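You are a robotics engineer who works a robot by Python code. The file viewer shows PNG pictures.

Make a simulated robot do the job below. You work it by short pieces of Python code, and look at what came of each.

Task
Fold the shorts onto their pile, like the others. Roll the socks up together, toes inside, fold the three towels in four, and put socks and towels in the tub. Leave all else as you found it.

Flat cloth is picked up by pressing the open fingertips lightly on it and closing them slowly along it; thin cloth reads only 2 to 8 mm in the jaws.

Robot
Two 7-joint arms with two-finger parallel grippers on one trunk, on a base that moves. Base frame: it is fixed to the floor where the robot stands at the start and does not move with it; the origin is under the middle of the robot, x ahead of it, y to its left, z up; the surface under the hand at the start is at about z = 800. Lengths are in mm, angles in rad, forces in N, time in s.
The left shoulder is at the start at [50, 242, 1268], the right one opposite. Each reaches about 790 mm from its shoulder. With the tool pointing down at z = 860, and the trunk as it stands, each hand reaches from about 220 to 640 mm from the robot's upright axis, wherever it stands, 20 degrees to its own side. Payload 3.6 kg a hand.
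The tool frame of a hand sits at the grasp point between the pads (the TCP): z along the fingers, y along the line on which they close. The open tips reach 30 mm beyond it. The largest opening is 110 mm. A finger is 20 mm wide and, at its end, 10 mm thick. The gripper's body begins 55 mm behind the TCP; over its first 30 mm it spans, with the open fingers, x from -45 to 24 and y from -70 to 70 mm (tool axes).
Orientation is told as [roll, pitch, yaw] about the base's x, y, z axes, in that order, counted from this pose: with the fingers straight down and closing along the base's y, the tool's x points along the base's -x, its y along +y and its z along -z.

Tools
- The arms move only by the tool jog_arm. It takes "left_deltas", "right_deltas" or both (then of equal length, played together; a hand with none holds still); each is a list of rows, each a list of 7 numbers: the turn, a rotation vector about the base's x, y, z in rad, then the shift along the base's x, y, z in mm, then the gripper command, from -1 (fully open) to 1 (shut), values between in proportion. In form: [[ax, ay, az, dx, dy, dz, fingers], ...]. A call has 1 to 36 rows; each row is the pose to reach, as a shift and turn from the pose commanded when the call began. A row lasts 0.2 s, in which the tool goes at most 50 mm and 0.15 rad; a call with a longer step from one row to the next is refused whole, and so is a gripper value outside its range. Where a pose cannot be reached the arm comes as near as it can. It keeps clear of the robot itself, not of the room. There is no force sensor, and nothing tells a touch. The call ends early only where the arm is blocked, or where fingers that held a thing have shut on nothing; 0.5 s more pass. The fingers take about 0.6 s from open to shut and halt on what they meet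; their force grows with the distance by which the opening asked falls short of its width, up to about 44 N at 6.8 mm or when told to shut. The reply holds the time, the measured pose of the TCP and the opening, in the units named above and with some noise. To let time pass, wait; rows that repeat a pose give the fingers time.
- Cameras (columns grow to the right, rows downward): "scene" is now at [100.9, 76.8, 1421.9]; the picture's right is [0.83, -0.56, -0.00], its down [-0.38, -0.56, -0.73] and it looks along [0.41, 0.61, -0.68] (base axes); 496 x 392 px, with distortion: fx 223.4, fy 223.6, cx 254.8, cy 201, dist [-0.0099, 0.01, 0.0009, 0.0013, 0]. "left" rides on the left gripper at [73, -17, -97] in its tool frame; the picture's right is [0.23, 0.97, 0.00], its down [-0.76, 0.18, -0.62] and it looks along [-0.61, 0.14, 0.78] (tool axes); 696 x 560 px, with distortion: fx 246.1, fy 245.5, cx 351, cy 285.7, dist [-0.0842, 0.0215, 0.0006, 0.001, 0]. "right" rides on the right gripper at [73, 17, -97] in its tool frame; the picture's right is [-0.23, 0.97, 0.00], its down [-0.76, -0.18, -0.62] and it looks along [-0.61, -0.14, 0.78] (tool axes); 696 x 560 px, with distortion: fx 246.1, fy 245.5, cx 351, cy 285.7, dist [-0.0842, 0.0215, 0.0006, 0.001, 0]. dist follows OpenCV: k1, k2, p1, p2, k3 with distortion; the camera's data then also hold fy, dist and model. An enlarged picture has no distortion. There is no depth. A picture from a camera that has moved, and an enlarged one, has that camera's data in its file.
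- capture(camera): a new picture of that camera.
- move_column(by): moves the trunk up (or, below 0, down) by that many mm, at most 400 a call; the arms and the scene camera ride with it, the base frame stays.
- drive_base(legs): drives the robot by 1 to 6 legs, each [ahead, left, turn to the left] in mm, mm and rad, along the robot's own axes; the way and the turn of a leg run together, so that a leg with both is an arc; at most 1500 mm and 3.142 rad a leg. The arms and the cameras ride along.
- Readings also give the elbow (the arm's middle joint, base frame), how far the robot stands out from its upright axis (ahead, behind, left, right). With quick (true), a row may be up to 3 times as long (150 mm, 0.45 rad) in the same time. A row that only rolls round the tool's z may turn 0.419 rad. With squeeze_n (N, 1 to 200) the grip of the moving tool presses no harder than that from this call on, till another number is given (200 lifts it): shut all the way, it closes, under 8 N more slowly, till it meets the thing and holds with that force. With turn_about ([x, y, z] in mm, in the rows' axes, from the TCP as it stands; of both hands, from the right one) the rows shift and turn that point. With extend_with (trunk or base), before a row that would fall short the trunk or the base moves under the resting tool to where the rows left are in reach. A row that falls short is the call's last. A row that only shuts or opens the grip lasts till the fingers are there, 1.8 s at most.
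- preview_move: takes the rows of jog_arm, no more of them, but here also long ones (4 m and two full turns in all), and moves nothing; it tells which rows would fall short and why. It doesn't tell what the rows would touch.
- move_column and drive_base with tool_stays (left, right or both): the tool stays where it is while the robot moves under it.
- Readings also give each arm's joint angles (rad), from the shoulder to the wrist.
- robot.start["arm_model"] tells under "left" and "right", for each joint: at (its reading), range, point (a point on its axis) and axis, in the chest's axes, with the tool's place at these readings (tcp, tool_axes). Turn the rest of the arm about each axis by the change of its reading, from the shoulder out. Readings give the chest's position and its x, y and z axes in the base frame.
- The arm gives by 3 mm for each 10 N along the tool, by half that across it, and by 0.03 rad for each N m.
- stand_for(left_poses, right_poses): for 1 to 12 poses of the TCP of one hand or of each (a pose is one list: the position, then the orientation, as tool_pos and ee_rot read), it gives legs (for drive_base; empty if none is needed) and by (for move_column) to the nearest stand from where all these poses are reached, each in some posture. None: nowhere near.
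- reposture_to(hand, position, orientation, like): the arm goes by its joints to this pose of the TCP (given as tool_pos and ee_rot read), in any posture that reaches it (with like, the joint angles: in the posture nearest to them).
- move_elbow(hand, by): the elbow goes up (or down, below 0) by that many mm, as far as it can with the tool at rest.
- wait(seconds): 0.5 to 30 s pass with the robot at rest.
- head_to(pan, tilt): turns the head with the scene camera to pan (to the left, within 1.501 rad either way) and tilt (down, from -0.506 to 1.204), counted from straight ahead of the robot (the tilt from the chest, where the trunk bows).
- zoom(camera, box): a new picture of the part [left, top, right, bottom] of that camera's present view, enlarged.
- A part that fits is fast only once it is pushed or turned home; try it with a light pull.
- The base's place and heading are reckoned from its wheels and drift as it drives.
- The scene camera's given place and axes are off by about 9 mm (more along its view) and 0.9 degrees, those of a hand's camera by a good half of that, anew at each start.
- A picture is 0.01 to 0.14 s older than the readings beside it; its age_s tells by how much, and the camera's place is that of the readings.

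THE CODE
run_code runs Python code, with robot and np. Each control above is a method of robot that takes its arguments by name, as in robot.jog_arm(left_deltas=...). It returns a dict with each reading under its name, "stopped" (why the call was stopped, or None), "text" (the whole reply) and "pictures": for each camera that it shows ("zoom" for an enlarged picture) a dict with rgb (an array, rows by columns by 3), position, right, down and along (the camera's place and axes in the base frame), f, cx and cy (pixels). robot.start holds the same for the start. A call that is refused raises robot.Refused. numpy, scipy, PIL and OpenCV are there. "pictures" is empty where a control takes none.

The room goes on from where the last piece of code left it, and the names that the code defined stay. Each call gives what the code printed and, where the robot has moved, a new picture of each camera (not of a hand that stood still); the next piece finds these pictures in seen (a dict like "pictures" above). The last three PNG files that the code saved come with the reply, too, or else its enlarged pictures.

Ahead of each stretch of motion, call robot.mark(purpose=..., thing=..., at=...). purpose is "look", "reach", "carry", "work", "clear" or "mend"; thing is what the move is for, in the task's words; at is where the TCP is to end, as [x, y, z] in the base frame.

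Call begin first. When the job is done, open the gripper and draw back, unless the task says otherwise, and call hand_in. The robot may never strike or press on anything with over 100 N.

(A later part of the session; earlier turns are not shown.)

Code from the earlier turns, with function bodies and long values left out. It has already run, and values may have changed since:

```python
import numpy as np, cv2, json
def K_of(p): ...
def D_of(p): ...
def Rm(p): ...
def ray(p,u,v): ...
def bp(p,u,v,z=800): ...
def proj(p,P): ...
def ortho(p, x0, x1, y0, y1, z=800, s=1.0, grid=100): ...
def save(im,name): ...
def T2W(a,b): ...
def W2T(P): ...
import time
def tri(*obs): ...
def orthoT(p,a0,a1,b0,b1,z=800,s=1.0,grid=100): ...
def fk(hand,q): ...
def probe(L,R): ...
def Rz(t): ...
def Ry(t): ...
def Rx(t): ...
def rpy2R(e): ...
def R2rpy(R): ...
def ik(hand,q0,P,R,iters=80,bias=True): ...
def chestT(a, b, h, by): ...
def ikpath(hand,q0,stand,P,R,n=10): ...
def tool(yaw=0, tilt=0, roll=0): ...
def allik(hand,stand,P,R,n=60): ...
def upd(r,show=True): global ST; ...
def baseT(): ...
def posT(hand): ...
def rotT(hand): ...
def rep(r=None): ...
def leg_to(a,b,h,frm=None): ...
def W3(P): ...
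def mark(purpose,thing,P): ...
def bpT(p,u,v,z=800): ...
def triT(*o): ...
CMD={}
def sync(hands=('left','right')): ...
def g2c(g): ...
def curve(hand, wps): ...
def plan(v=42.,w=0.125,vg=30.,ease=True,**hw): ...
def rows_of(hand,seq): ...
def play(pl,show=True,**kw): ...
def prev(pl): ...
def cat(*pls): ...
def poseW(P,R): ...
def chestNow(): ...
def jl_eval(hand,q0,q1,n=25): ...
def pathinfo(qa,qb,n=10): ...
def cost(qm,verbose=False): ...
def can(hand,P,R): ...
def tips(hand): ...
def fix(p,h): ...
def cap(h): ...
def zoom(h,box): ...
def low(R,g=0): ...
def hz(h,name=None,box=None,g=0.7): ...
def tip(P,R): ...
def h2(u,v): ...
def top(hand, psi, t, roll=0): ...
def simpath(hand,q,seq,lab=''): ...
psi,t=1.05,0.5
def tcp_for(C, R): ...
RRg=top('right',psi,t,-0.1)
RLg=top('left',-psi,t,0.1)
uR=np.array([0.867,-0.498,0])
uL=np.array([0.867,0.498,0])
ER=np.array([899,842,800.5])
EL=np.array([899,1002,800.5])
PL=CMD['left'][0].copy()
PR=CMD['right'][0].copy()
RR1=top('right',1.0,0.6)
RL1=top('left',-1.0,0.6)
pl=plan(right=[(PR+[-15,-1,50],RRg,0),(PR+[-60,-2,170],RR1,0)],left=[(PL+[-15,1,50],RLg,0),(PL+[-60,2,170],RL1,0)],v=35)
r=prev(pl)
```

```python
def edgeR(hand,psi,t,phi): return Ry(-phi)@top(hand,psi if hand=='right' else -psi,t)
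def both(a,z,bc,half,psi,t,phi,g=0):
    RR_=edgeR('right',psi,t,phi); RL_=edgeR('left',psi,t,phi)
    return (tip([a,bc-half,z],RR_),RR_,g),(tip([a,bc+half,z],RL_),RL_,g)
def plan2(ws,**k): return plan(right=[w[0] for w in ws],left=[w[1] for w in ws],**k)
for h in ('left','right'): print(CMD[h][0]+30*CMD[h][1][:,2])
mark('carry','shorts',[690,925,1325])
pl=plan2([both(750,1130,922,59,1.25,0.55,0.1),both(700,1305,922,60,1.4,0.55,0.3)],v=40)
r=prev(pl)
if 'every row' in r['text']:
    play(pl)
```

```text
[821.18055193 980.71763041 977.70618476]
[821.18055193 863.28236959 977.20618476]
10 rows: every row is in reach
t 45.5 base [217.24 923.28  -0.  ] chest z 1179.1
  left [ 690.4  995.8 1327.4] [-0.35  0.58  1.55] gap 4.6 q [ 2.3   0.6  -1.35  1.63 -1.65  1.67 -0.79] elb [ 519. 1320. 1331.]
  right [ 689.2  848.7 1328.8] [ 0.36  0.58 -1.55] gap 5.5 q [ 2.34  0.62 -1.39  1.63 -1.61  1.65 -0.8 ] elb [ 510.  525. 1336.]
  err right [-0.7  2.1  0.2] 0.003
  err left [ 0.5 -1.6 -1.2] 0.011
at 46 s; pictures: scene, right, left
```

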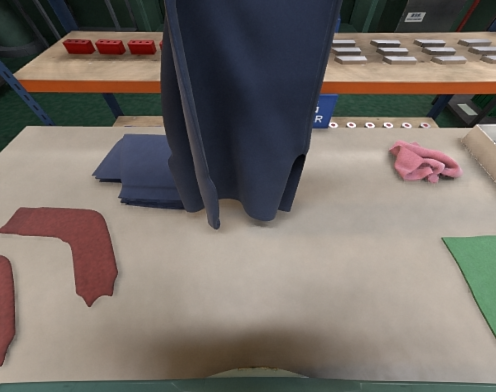

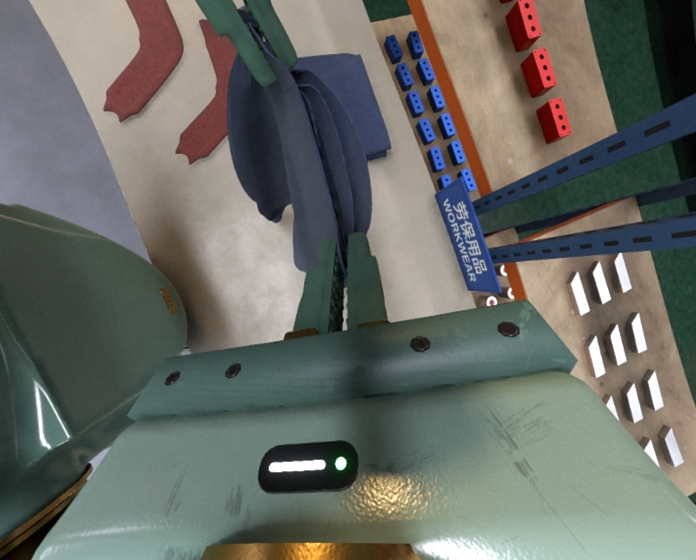

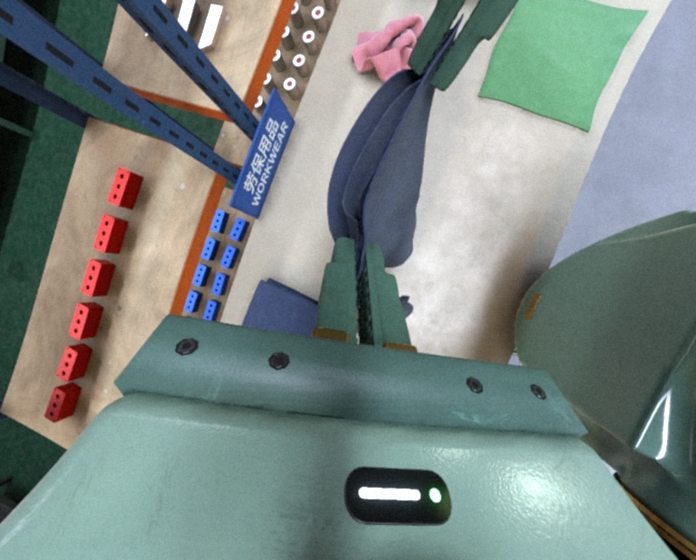

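```python
z=zoom('scene',[110,0,400,250]); im=np.clip((z['rgb']/255.)**0.55*255,0,255).astype(np.uint8); save(cv2.resize(im,None,fx=2,fy=2,interpolation=cv2.INTER_CUBIC),'a.png'); ZH=z
zr=hz('right',box=[180,0,460,300],g=0.55); zl=hz('left',box=[260,30,520,350],g=0.55)
```

```text
at 49 s; pictures: a.png, right_z.png, left_z.png
```

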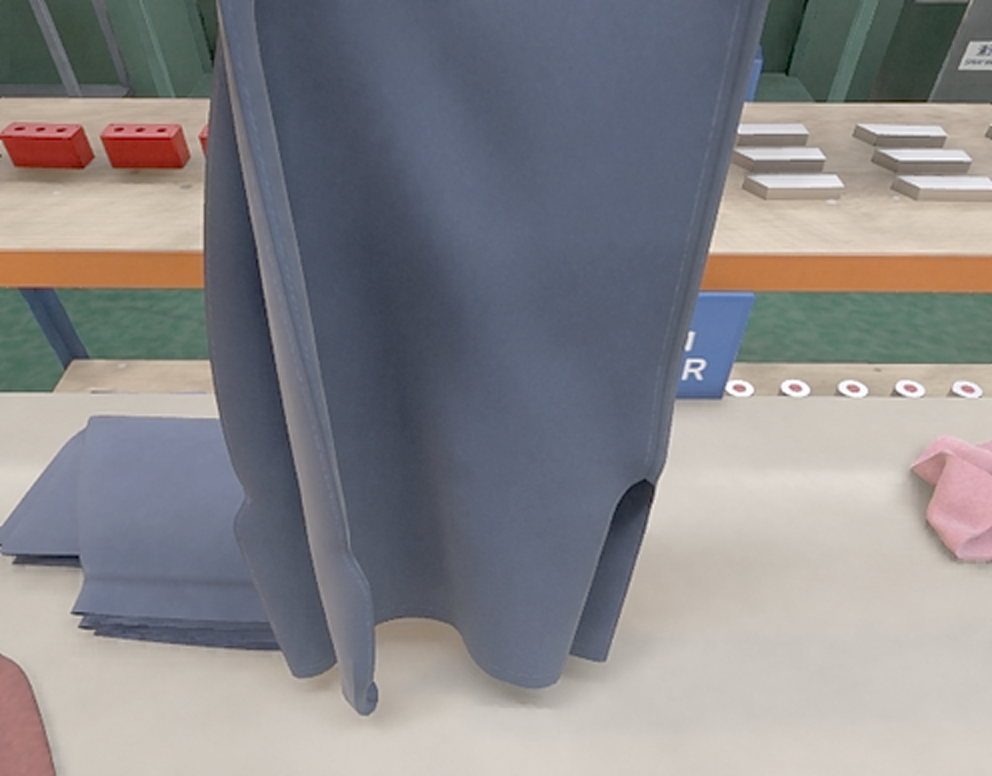

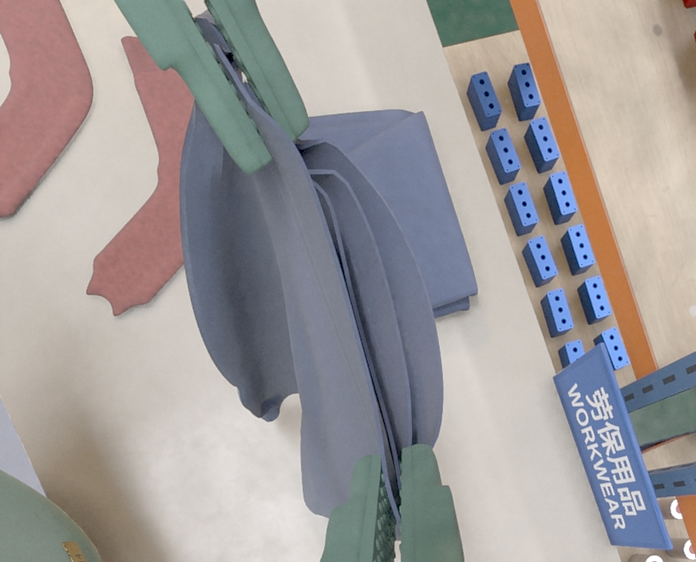

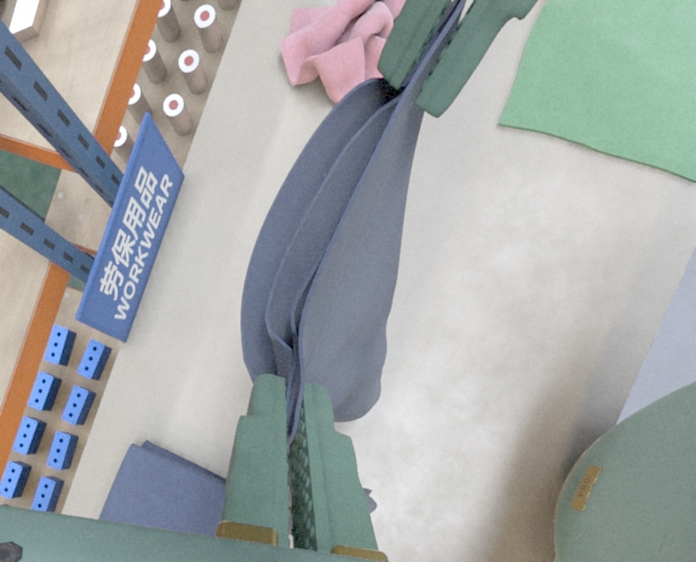

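```python
mark('carry','shorts',[790,1200,1320])
r=upd(robot.drive_base(legs=[leg_to(218,1198,0.0)])); sync()
c=cap('scene'); cl=cap('left'); cr=cap('right')
save(orthoT(cr,600,1100,1000,1500,z=828,s=1.5,grid=50),'a.png');save(orthoT(cl,600,1100,1000,1500,z=828,s=1.5,grid=50),'b.png')
```

```text
t 51.0 base [ 2.1812e+02  1.2024e+03 -1.0000e-02] chest z 1179.4
  left [ 690.8 1268.7 1327.7] [-0.35  0.58  1.55] gap 4.6 q [ 2.3   0.6  -1.35  1.63 -1.65  1.67 -0.79] elb [ 520. 1596. 1331.]
  right [ 689.3 1121.4 1328.9] [ 0.35  0.58 -1.55] gap 5.5 q [ 2.34  0.62 -1.39  1.63 -1.61  1.65 -0.8 ] elb [ 508.  801. 1336.]
at 51 s; pictures: scene, right, left, a.png, b.png
```

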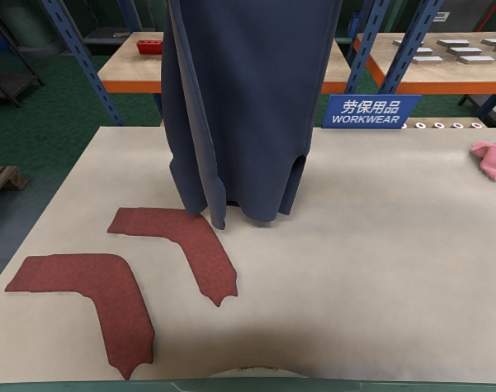

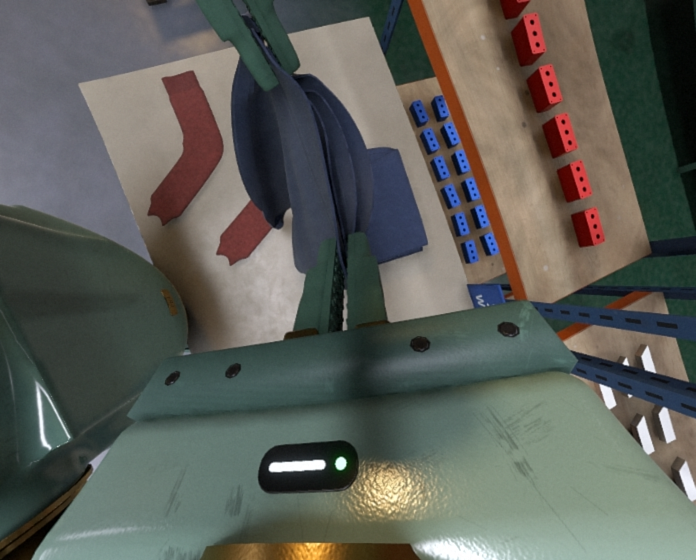

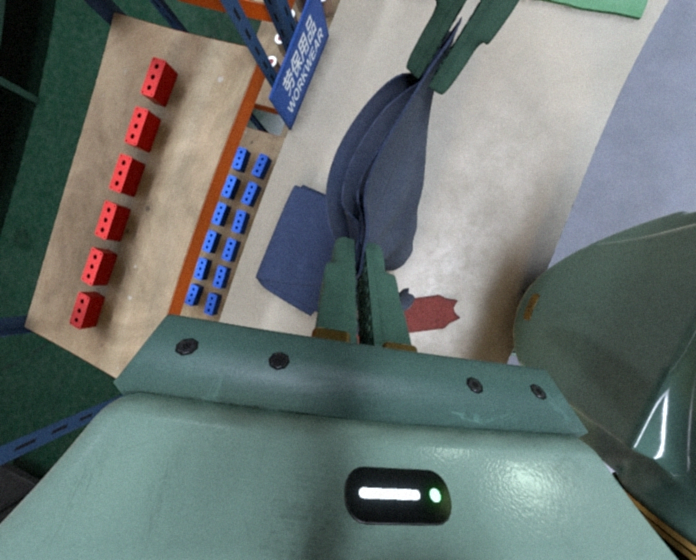

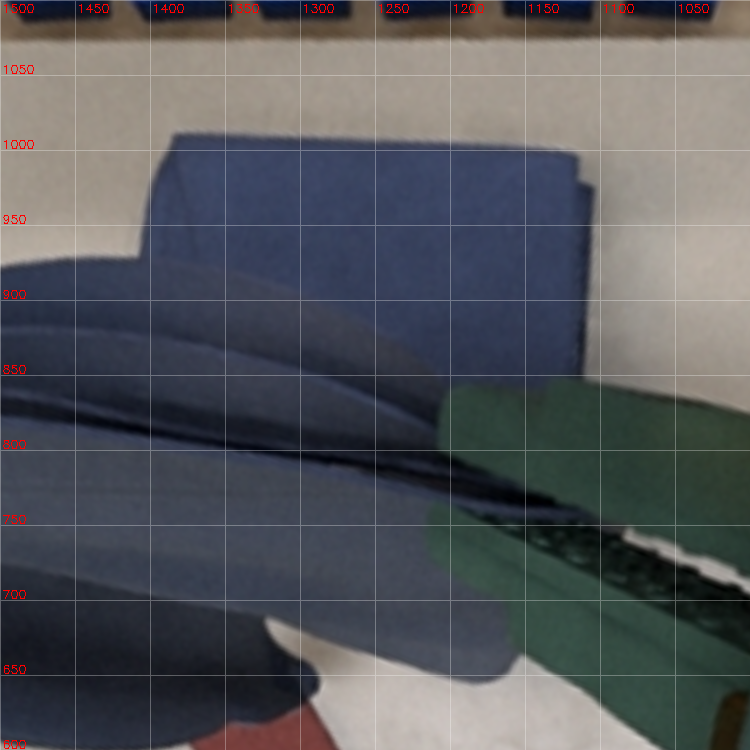

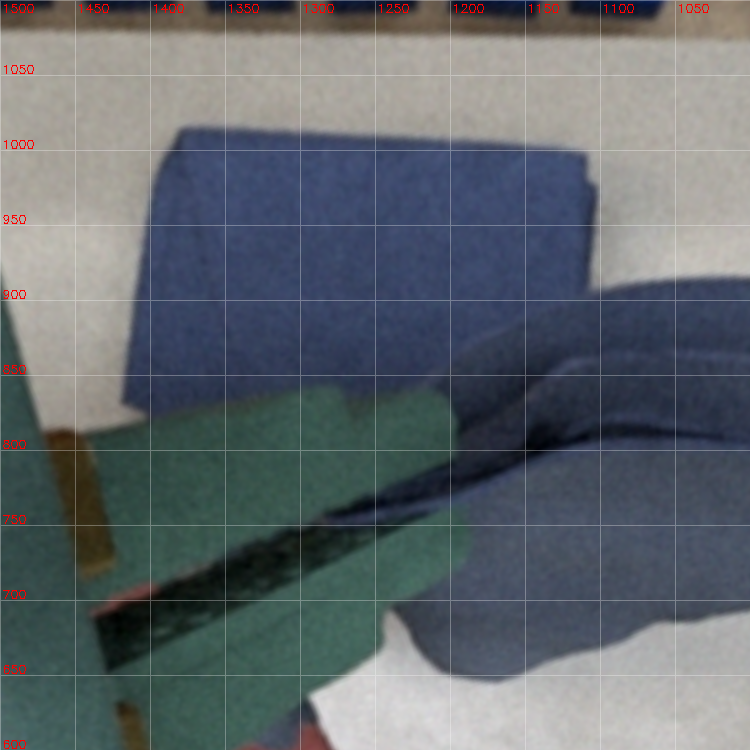

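```python
def at_a(p,u,v,a):
    d=W2T(ray(p,u,v));o=W2T(p['position']); return (o+d*(a-o[0])/d[0]).round()
print([at_a(c,*uv,a) for uv,a in [((262,222),670),((292,214),700),((192,215),700),((222,231),650),((305,156),700)]])
print(triT((c,222,231),(cr,280,229)),triT((c,222,231),(cl,408,289)))
def both2(a,z,bc,half,psiR,psiL,t,phi,dz=0,g=0):
    RR_=edgeR('right',psiR,t,phi); RL_=edgeR('left',psiL,t,phi)
    return (tip([a,bc-half,z+dz/2],RR_),RR_,g),(tip([a,bc+half,z-dz/2],RL_),RL_,g)
mark('carry','shorts',[790,1204,1320])
pl=plan2([both2(780,1302,1204,63,1.45,1.85,0.5,0.3,dz=12)],v=25,w=0.09)
r=prev(pl)
if 'every row' in r['text']:
    play(pl)
    z=zoom('scene',[110,0,400,250]); im=np.clip((z['rgb']/255.)**0.55*255,0,255).astype(np.uint8); save(cv2.resize(im,None,fx=2,fy=2,interpolation=cv2.INTER_CUBIC),'a.png')
```

```text
[array([ 670., 1181.,  814.]), array([ 700., 1100.,  804.]), array([ 700., 1369.,  801.]), array([ 650., 1284.,  803.]), array([ 700., 1103., 1013.])]
(array([ 645.7, 1282.6,  811.5]), array([0., 0.])) (array([ 625. , 1270.1,  853.1]), array([5.8, 5.8]))
7 rows: every row is in reach
t 53.3 base [ 2.18060e+02  1.20253e+03 -1.00000e-02] chest z 1179.4
  left [ 775.9 1281.9 1322.3] [-0.32  0.41  1.15] gap 4.6 q [ 2.31  0.34 -1.53  0.98 -1.6   1.97 -1.75] elb [ 547. 1520. 1344.]
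  right [ 770.7 1131.  1331.6] [ 0.34  0.51 -1.52] gap 5.5 q [ 2.32  0.42 -1.49  1.2  -1.62  1.74 -1.15] elb [ 535.  860. 1345.]
  err right [ 0.1  4.2 -1. ] 0.006
  err left [-0.1  1.1 -0. ] 0.017
at 53 s; pictures: scene, right, left, a.png
```

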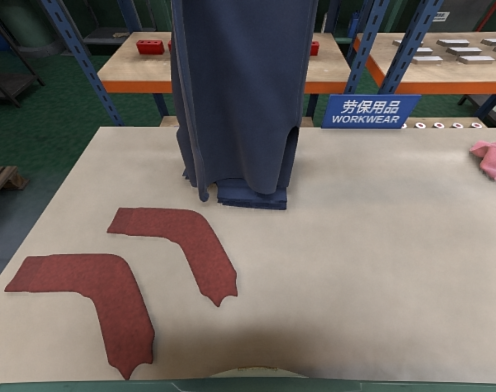

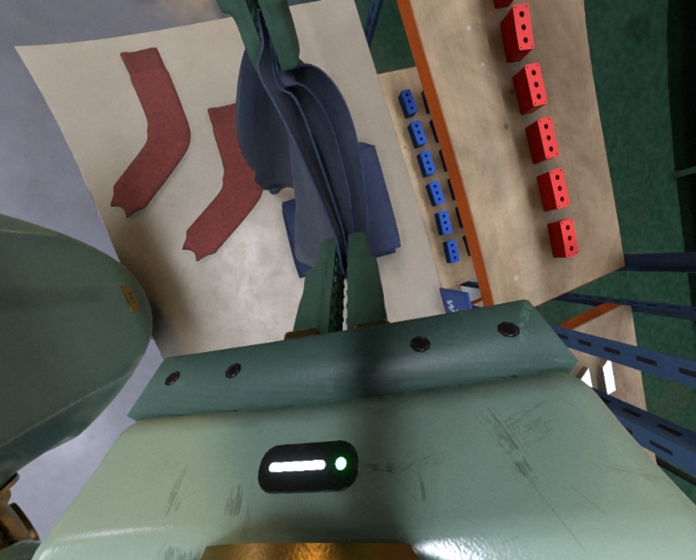

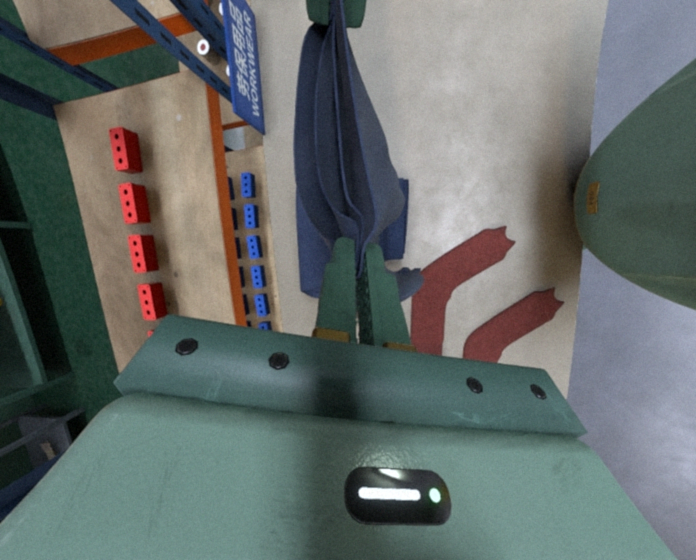

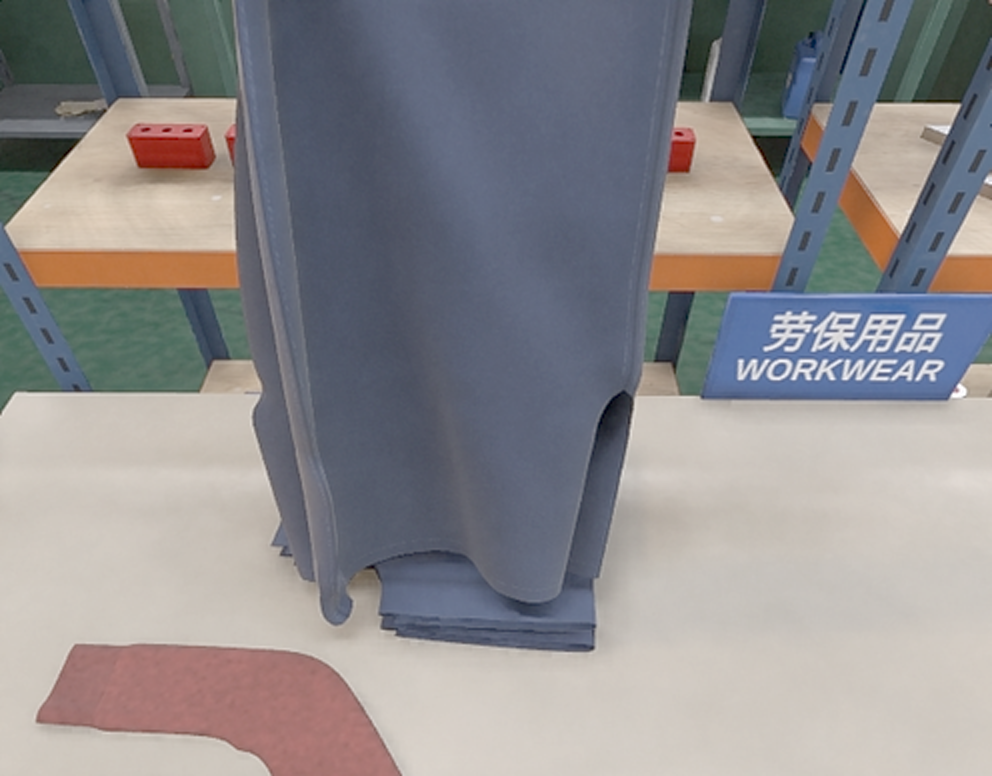

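```python
mark('carry','shorts',[950,1204,1140])
pl=plan2([both2(830,1262,1206,62,1.45,1.7,0.5,0.45,dz=8),both2(985,1120,1206,61,1.4,1.5,0.5,0.95,dz=0)],v=28,w=0.09)
r=prev(pl)
if 'every row' in r['text']:
    play(pl)
    z=zoom('scene',[130,70,370,250]); im=np.clip((z['rgb']/255.)**0.55*255,0,255).astype(np.uint8); save(cv2.resize(im,None,fx=2,fy=2,interpolation=cv2.INTER_CUBIC),'a.png')
    save(orthoT(z,600,1100,1000,1500,z=832,s=1.5,grid=50),'b.png')
```

```text
11 rows: every row is in reach
t 56.9 base [ 2.18060e+02  1.20253e+03 -1.00000e-02] chest z 1179.4
  left [ 963.5 1283.6 1134.5] [-1.03  0.34  1.19] gap 4.6 q [ 1.75  0.42 -1.43  1.14 -2.02  0.77 -1.15] elb [ 591. 1543. 1187.]
  right [ 961.7 1133.2 1132.5] [ 1.06  0.41 -1.23] gap 5.2 q [ 1.76  0.39 -1.49  1.16 -2.09  0.69 -0.92] elb [ 589.  866. 1190.]
  err right [-0.4  2.4 -0.8] 0.006
  err left [0.5 2.3 0. ] 0.004
at 57 s; pictures: scene, right, left, a.png, b.png
```

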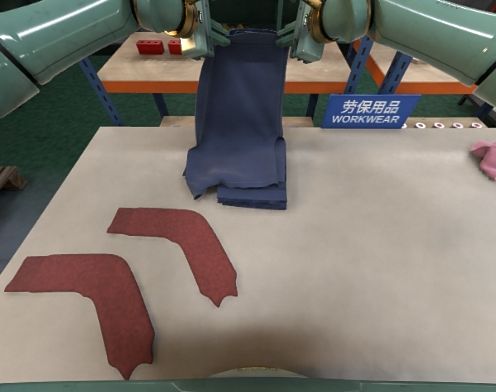

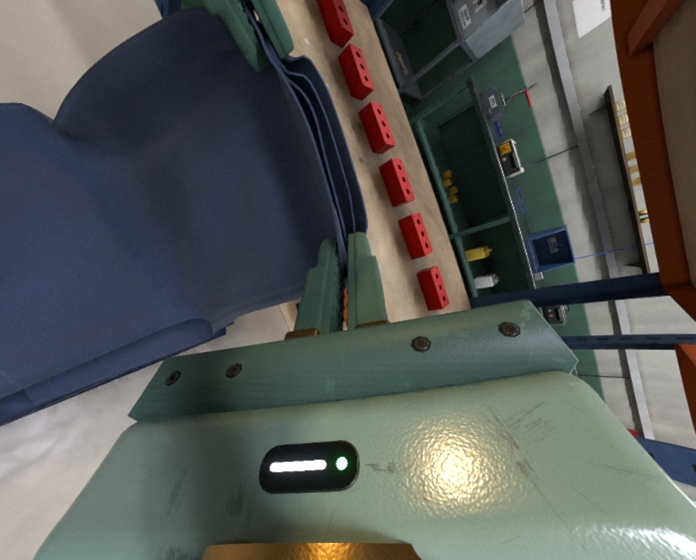

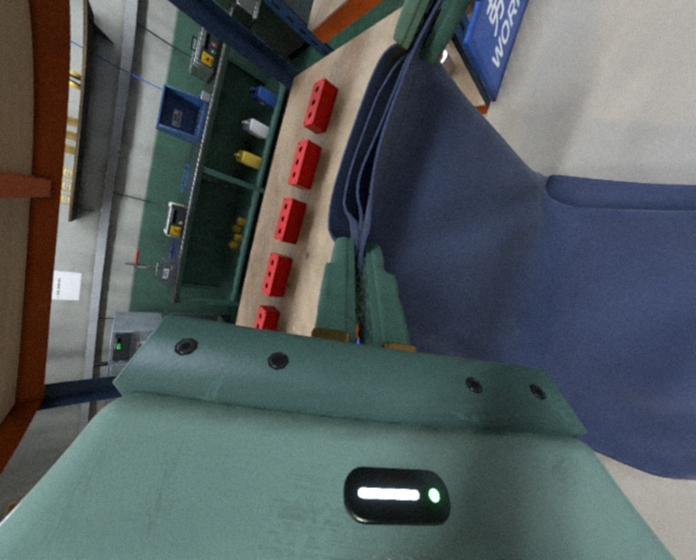

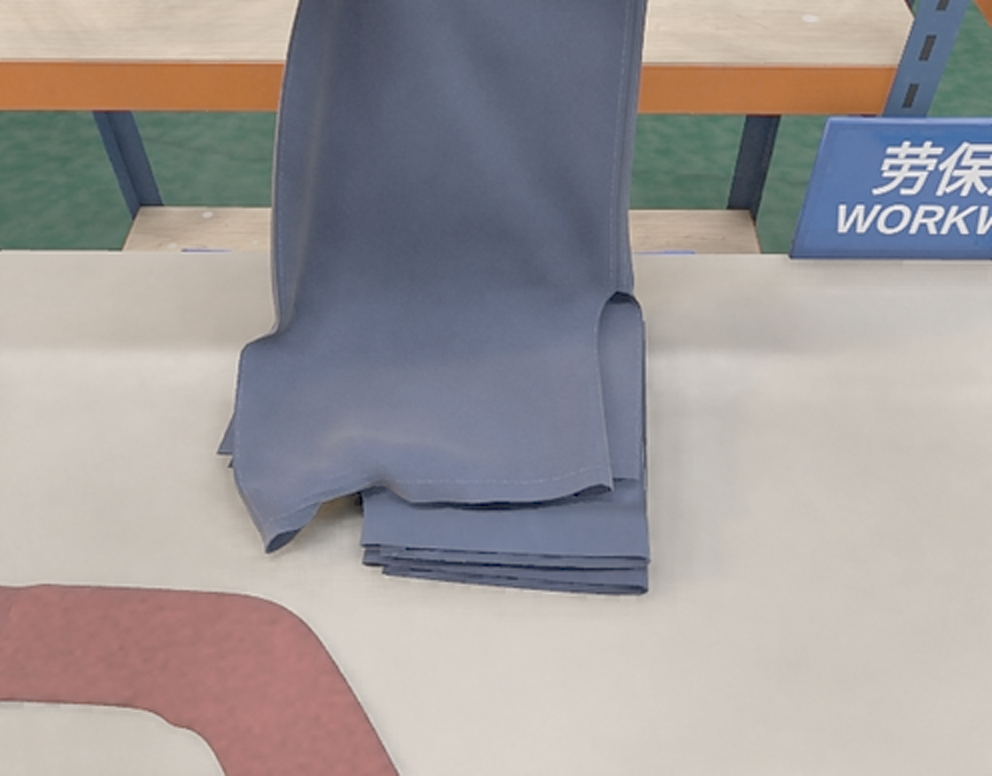

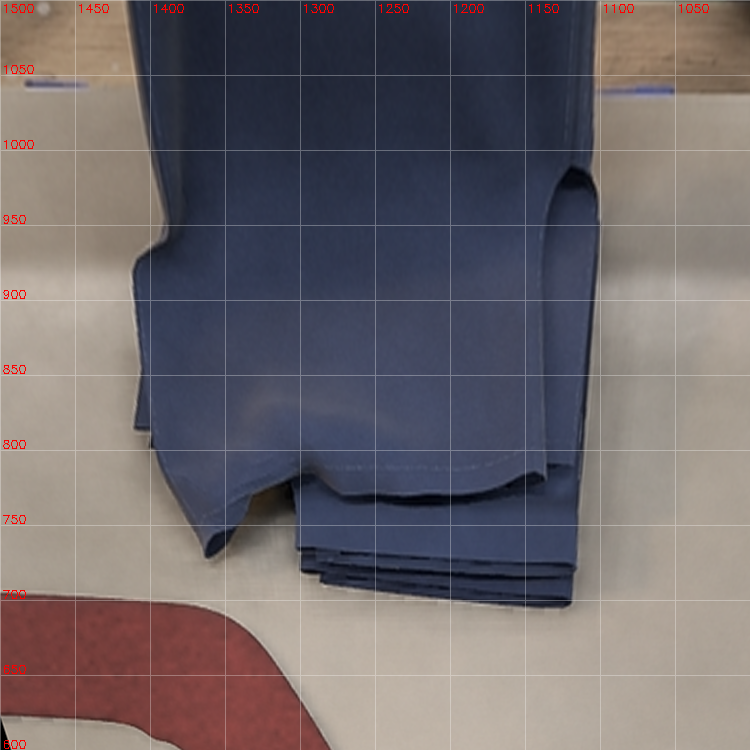

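```python
mark('carry','shorts',[980,1204,1230])
pl=plan2([both2(1000,1205,1204,61,1.4,1.5,0.5,0.95,dz=-10)],v=22,w=0.09)
r=prev(pl)
def look_pile():
    z=zoom('scene',[130,70,370,250]); im=np.clip((z['rgb']/255.)**0.55*255,0,255).astype(np.uint8); save(cv2.resize(im,None,fx=2,fy=2,interpolation=cv2.INTER_CUBIC),'a.png')
    z=dict(z); z['rgb']=im; save(orthoT(z,600,1100,1000,1500,z=832,s=1.5,grid=50),'b.png')
if 'every row' in r['text']:
    play(pl); look_pile()
```

```text
6 rows: every row is in reach
t 58.9 base [ 2.18060e+02  1.20253e+03 -1.00000e-02] chest z 1179.4
  left [ 979.  1280.9 1224.7] [-1.03  0.34  1.18] gap 4.6 q [ 1.9   0.29 -1.38  0.88 -1.87  0.93 -1.4 ] elb [ 595. 1505. 1236.]
  right [ 976.6 1131.3 1213.3] [ 1.06  0.41 -1.23] gap 5.2 q [ 1.89  0.3  -1.44  0.96 -1.9   0.82 -1.18] elb [ 592.  893. 1231.]
  err right [-0.6  2.5 -0. ] 0.007
  err left [1.  1.6 0.2] 0.005
at 59 s; pictures: scene, right, left, a.png, b.png
```

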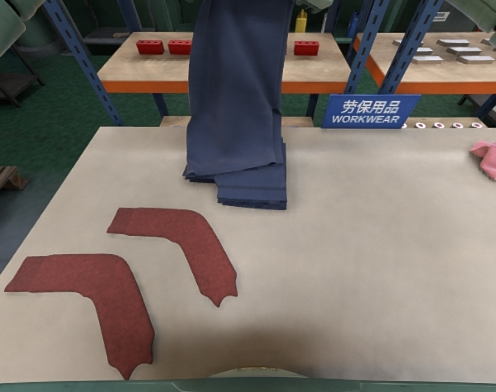

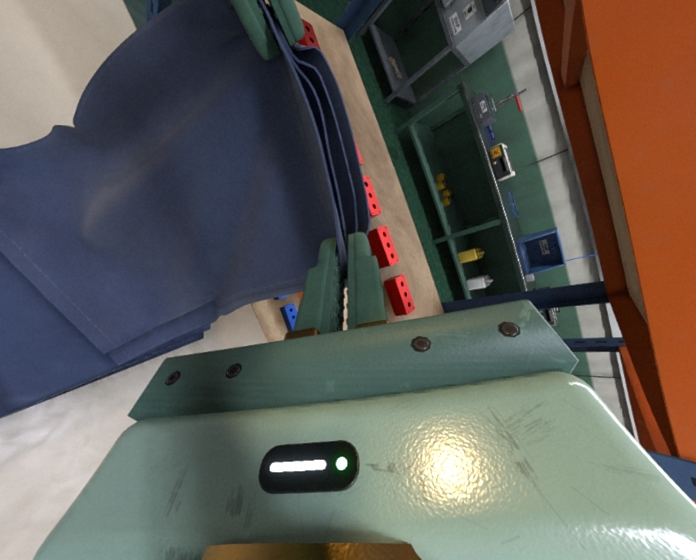

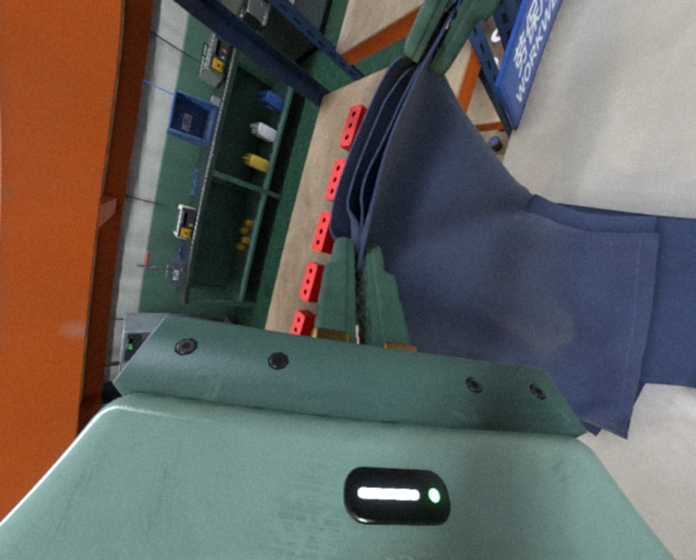

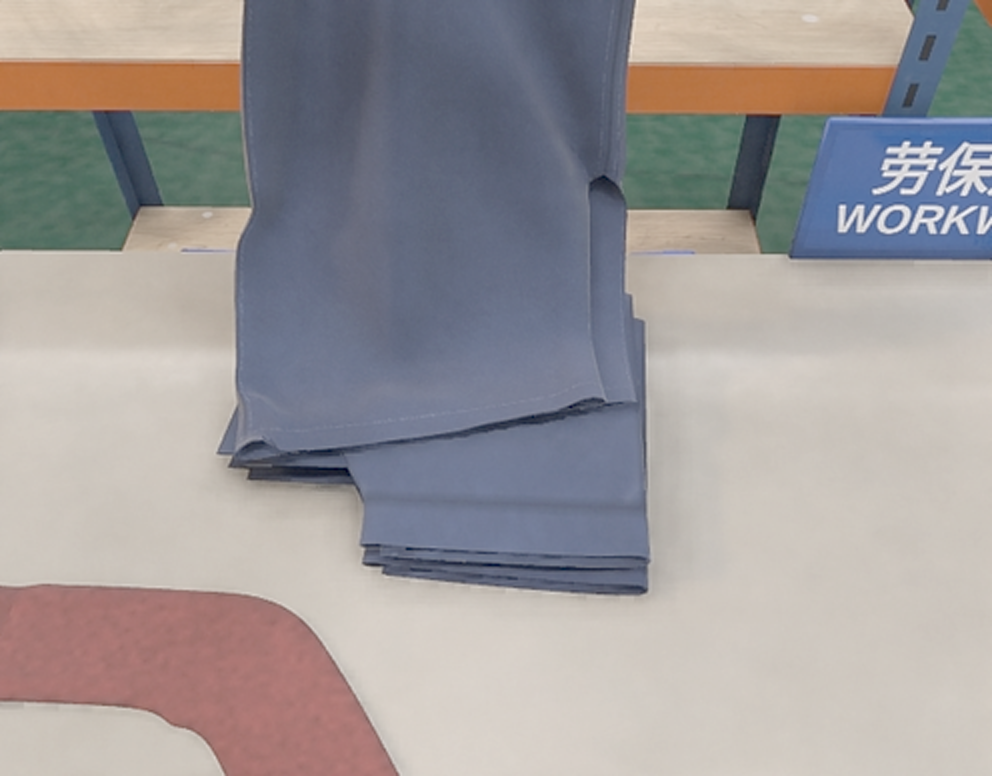

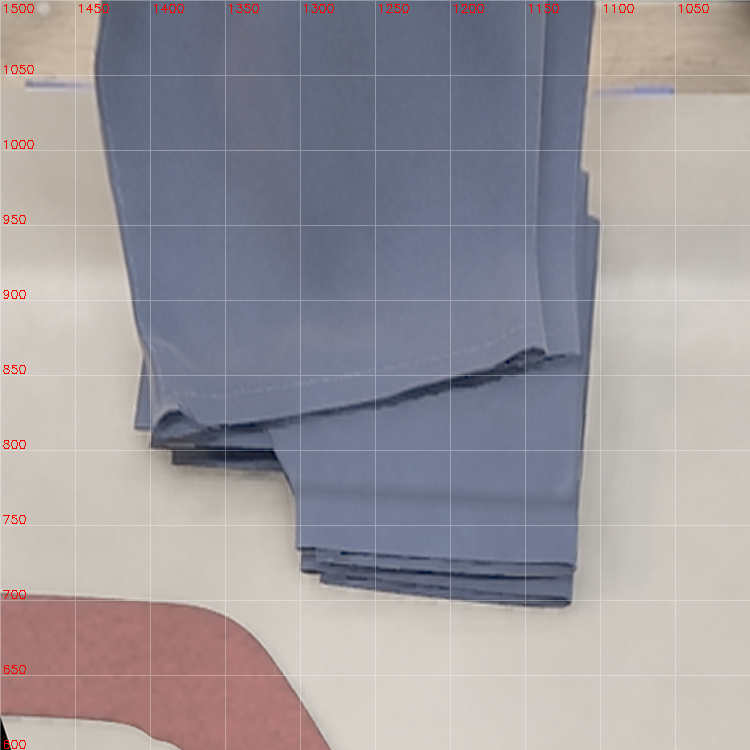

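```python
def both3(a,z,bc,half,psiR,psiL,t,phi,dz=0,yaw=0,g=0):
    Y=Rz(yaw); RR_=Y@edgeR('right',psiR,t,phi); RL_=Y@edgeR('left',psiL,t,phi); cc=np.array([a,bc,z]); d=Y@np.array([0,half,-dz/2])
    return (tip(cc-d,RR_),RR_,g),(tip(cc+d,RL_),RL_,g)
mark('mend','shorts',[940,1172,1220])
pl=plan2([both3(905,1270,1200,61,1.4,1.55,0.5,0.75,-8,-0.12),both3(825,1296,1198,61,1.4,1.6,0.5,0.6,-8,-0.19)],v=26,w=0.09)
r=prev(pl)
if 'every row' in r['text']:
    play(pl,False)
    pl=plan2([both3(880,1255,1186,61,1.4,1.55,0.5,0.7,-8,-0.19),both3(955,1205,1173,61,1.4,1.5,0.5,0.85,-10,-0.19)],v=24,w=0.09)
    play(pl); look_pile()
```

```text
10 rows: every row is in reach
t 63.7 base [ 2.18060e+02  1.20253e+03 -1.00000e-02] chest z 1179.4
  left [ 949.3 1253.1 1226.1] [-0.93  0.38  1.03] gap 4.6 q [ 1.92  0.26 -1.34  0.83 -1.7   1.1  -1.67] elb [ 596. 1494. 1241.]
  right [ 918.9 1104.9 1215.6] [ 0.96  0.45 -1.46] gap 5.2 q [ 2.01  0.48 -1.57  1.36 -2.18  1.01 -0.65] elb [ 569.  840. 1257.]
  err right [-0.9  1.7  0.1] 0.004
  err left [ 0.2  2.3 -0.5] 0.009
at 64 s; pictures: scene, right, left, a.png, b.png
```

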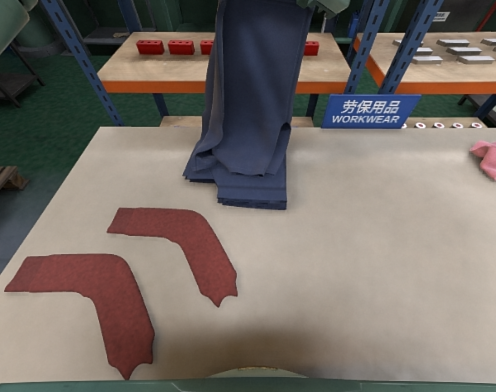

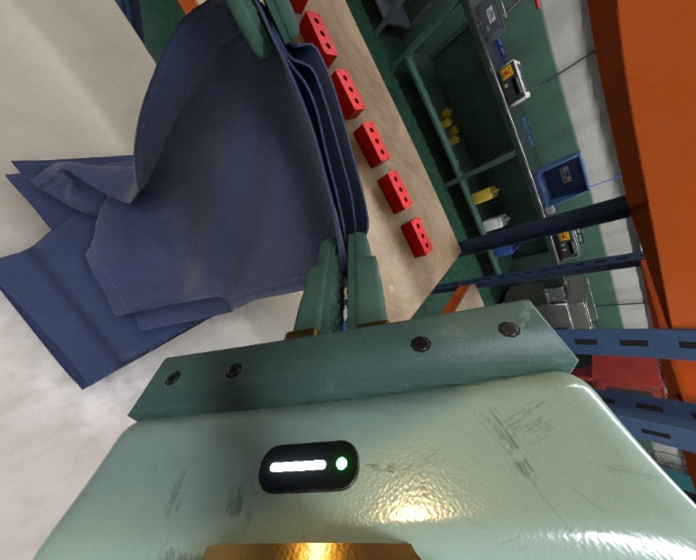

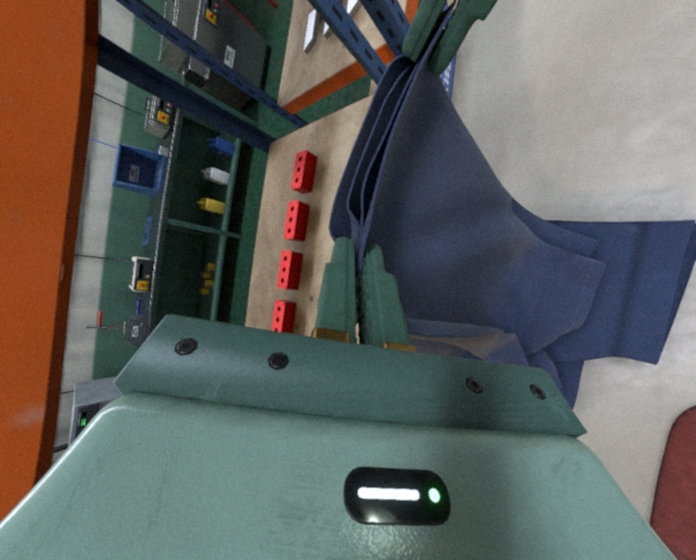

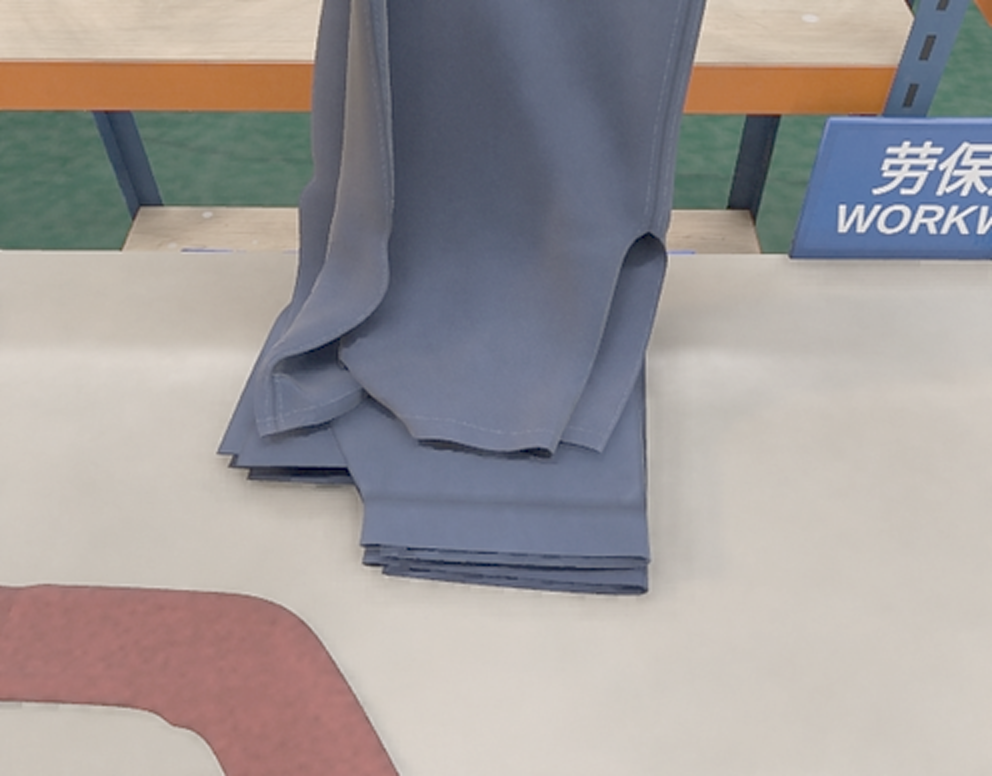

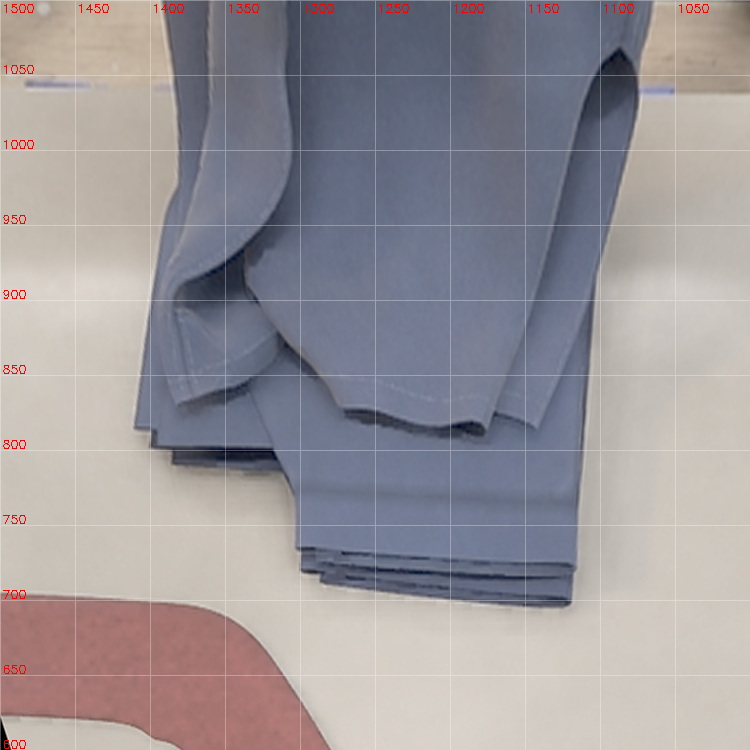

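```python
mark('mend','shorts',[780,1204,1330])
pl=plan2([both3(890,1290,1195,62,1.42,1.7,0.5,0.6,8,-0.08),both3(792,1312,1204,63,1.45,1.85,0.5,0.3,16,0)],v=26,w=0.09)
r=prev(pl)
if 'every row' in r['text']:
    play(pl)
    z=zoom('scene',[110,0,400,250]); im=np.clip((z['rgb']/255.)**0.55*255,0,255).astype(np.uint8); save(cv2.resize(im,None,fx=2,fy=2,interpolation=cv2.INTER_CUBIC),'a.png')
```

```text
10 rows: every row is in reach
t 66.5 base [ 2.18060e+02  1.20253e+03 -1.00000e-02] chest z 1179.4
  left [ 788.2 1283.1 1332.2] [-0.32  0.41  1.15] gap 4.6 q [ 2.32  0.28 -1.54  0.84 -1.62  2.03 -1.85] elb [ 549. 1502. 1349.]
  right [ 781.6 1130.3 1344.8] [ 0.34  0.51 -1.52] gap 5.2 q [ 2.34  0.37 -1.5   1.08 -1.62  1.78 -1.23] elb [ 536.  874. 1351.]
  err right [-1.   3.6  0.2] 0.008
  err left [0.2 2.3 1.9] 0.016
at 67 s; pictures: scene, right, left, a.png
```

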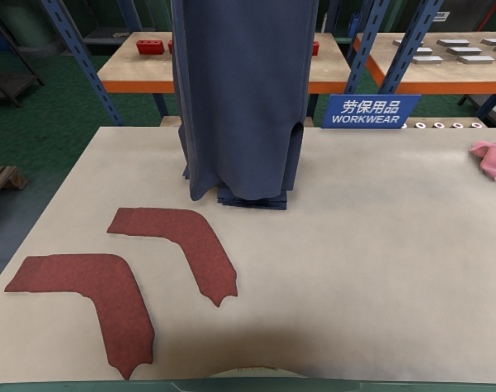

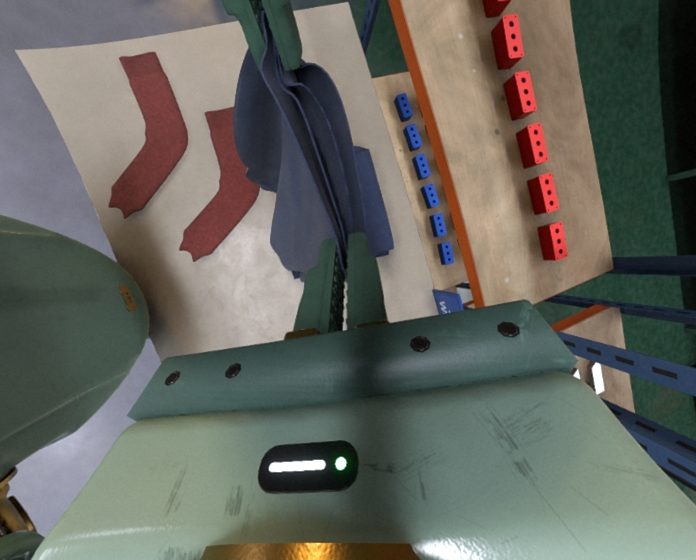

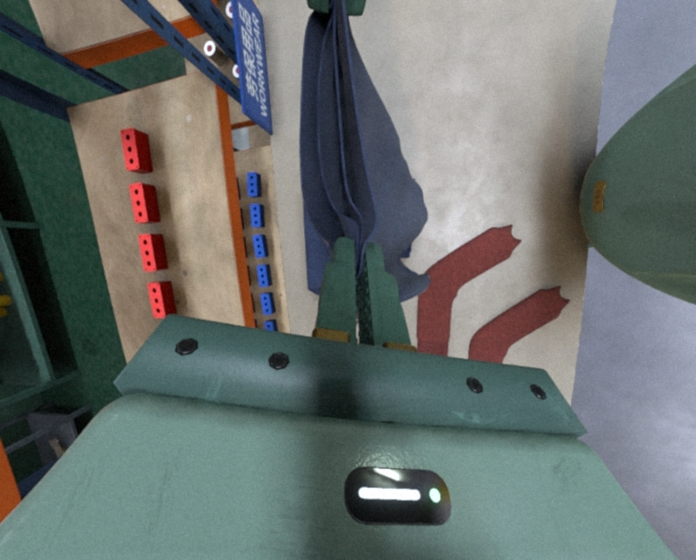

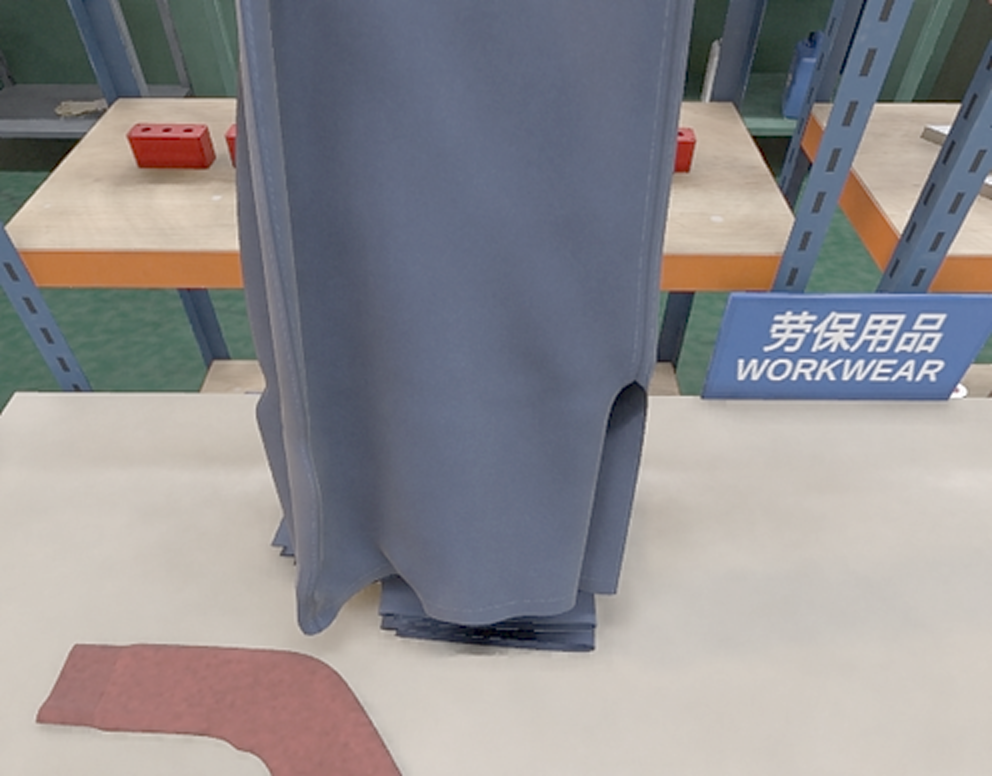

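```python
time.sleep(2.0)
mark('carry','shorts',[975,1196,1145])
pl=plan2([both3(850,1262,1208,62,1.45,1.75,0.5,0.45,12,0),both3(1002,1132,1200,61,1.4,1.5,0.5,0.95,0,-0.08)],v=28,w=0.09)
r=prev(pl)
if 'every row' in r['text']:
    play(pl); look_pile()
```

```text
11 rows: every row is in reach
t 69.4 base [ 2.18060e+02  1.20253e+03 -1.00000e-02] chest z 1179.5
  left [ 986.4 1279.1 1147.2] [-1.03  0.34  1.11] gap 4.6 q [ 1.74  0.3  -1.33  0.88 -1.81  0.82 -1.53] elb [ 600. 1509. 1188.]
  right [ 972.8 1128.8 1145.6] [ 1.06  0.41 -1.31] gap 3.5 q [ 1.8   0.36 -1.52  1.11 -2.15  0.72 -0.82] elb [ 592.  876. 1201.]
  err right [-0.4  1.9  0.3] 0.007
  err left [0.4 2.2 0.7] 0.006
at 70 s; pictures: scene, right, left, a.png, b.png
```

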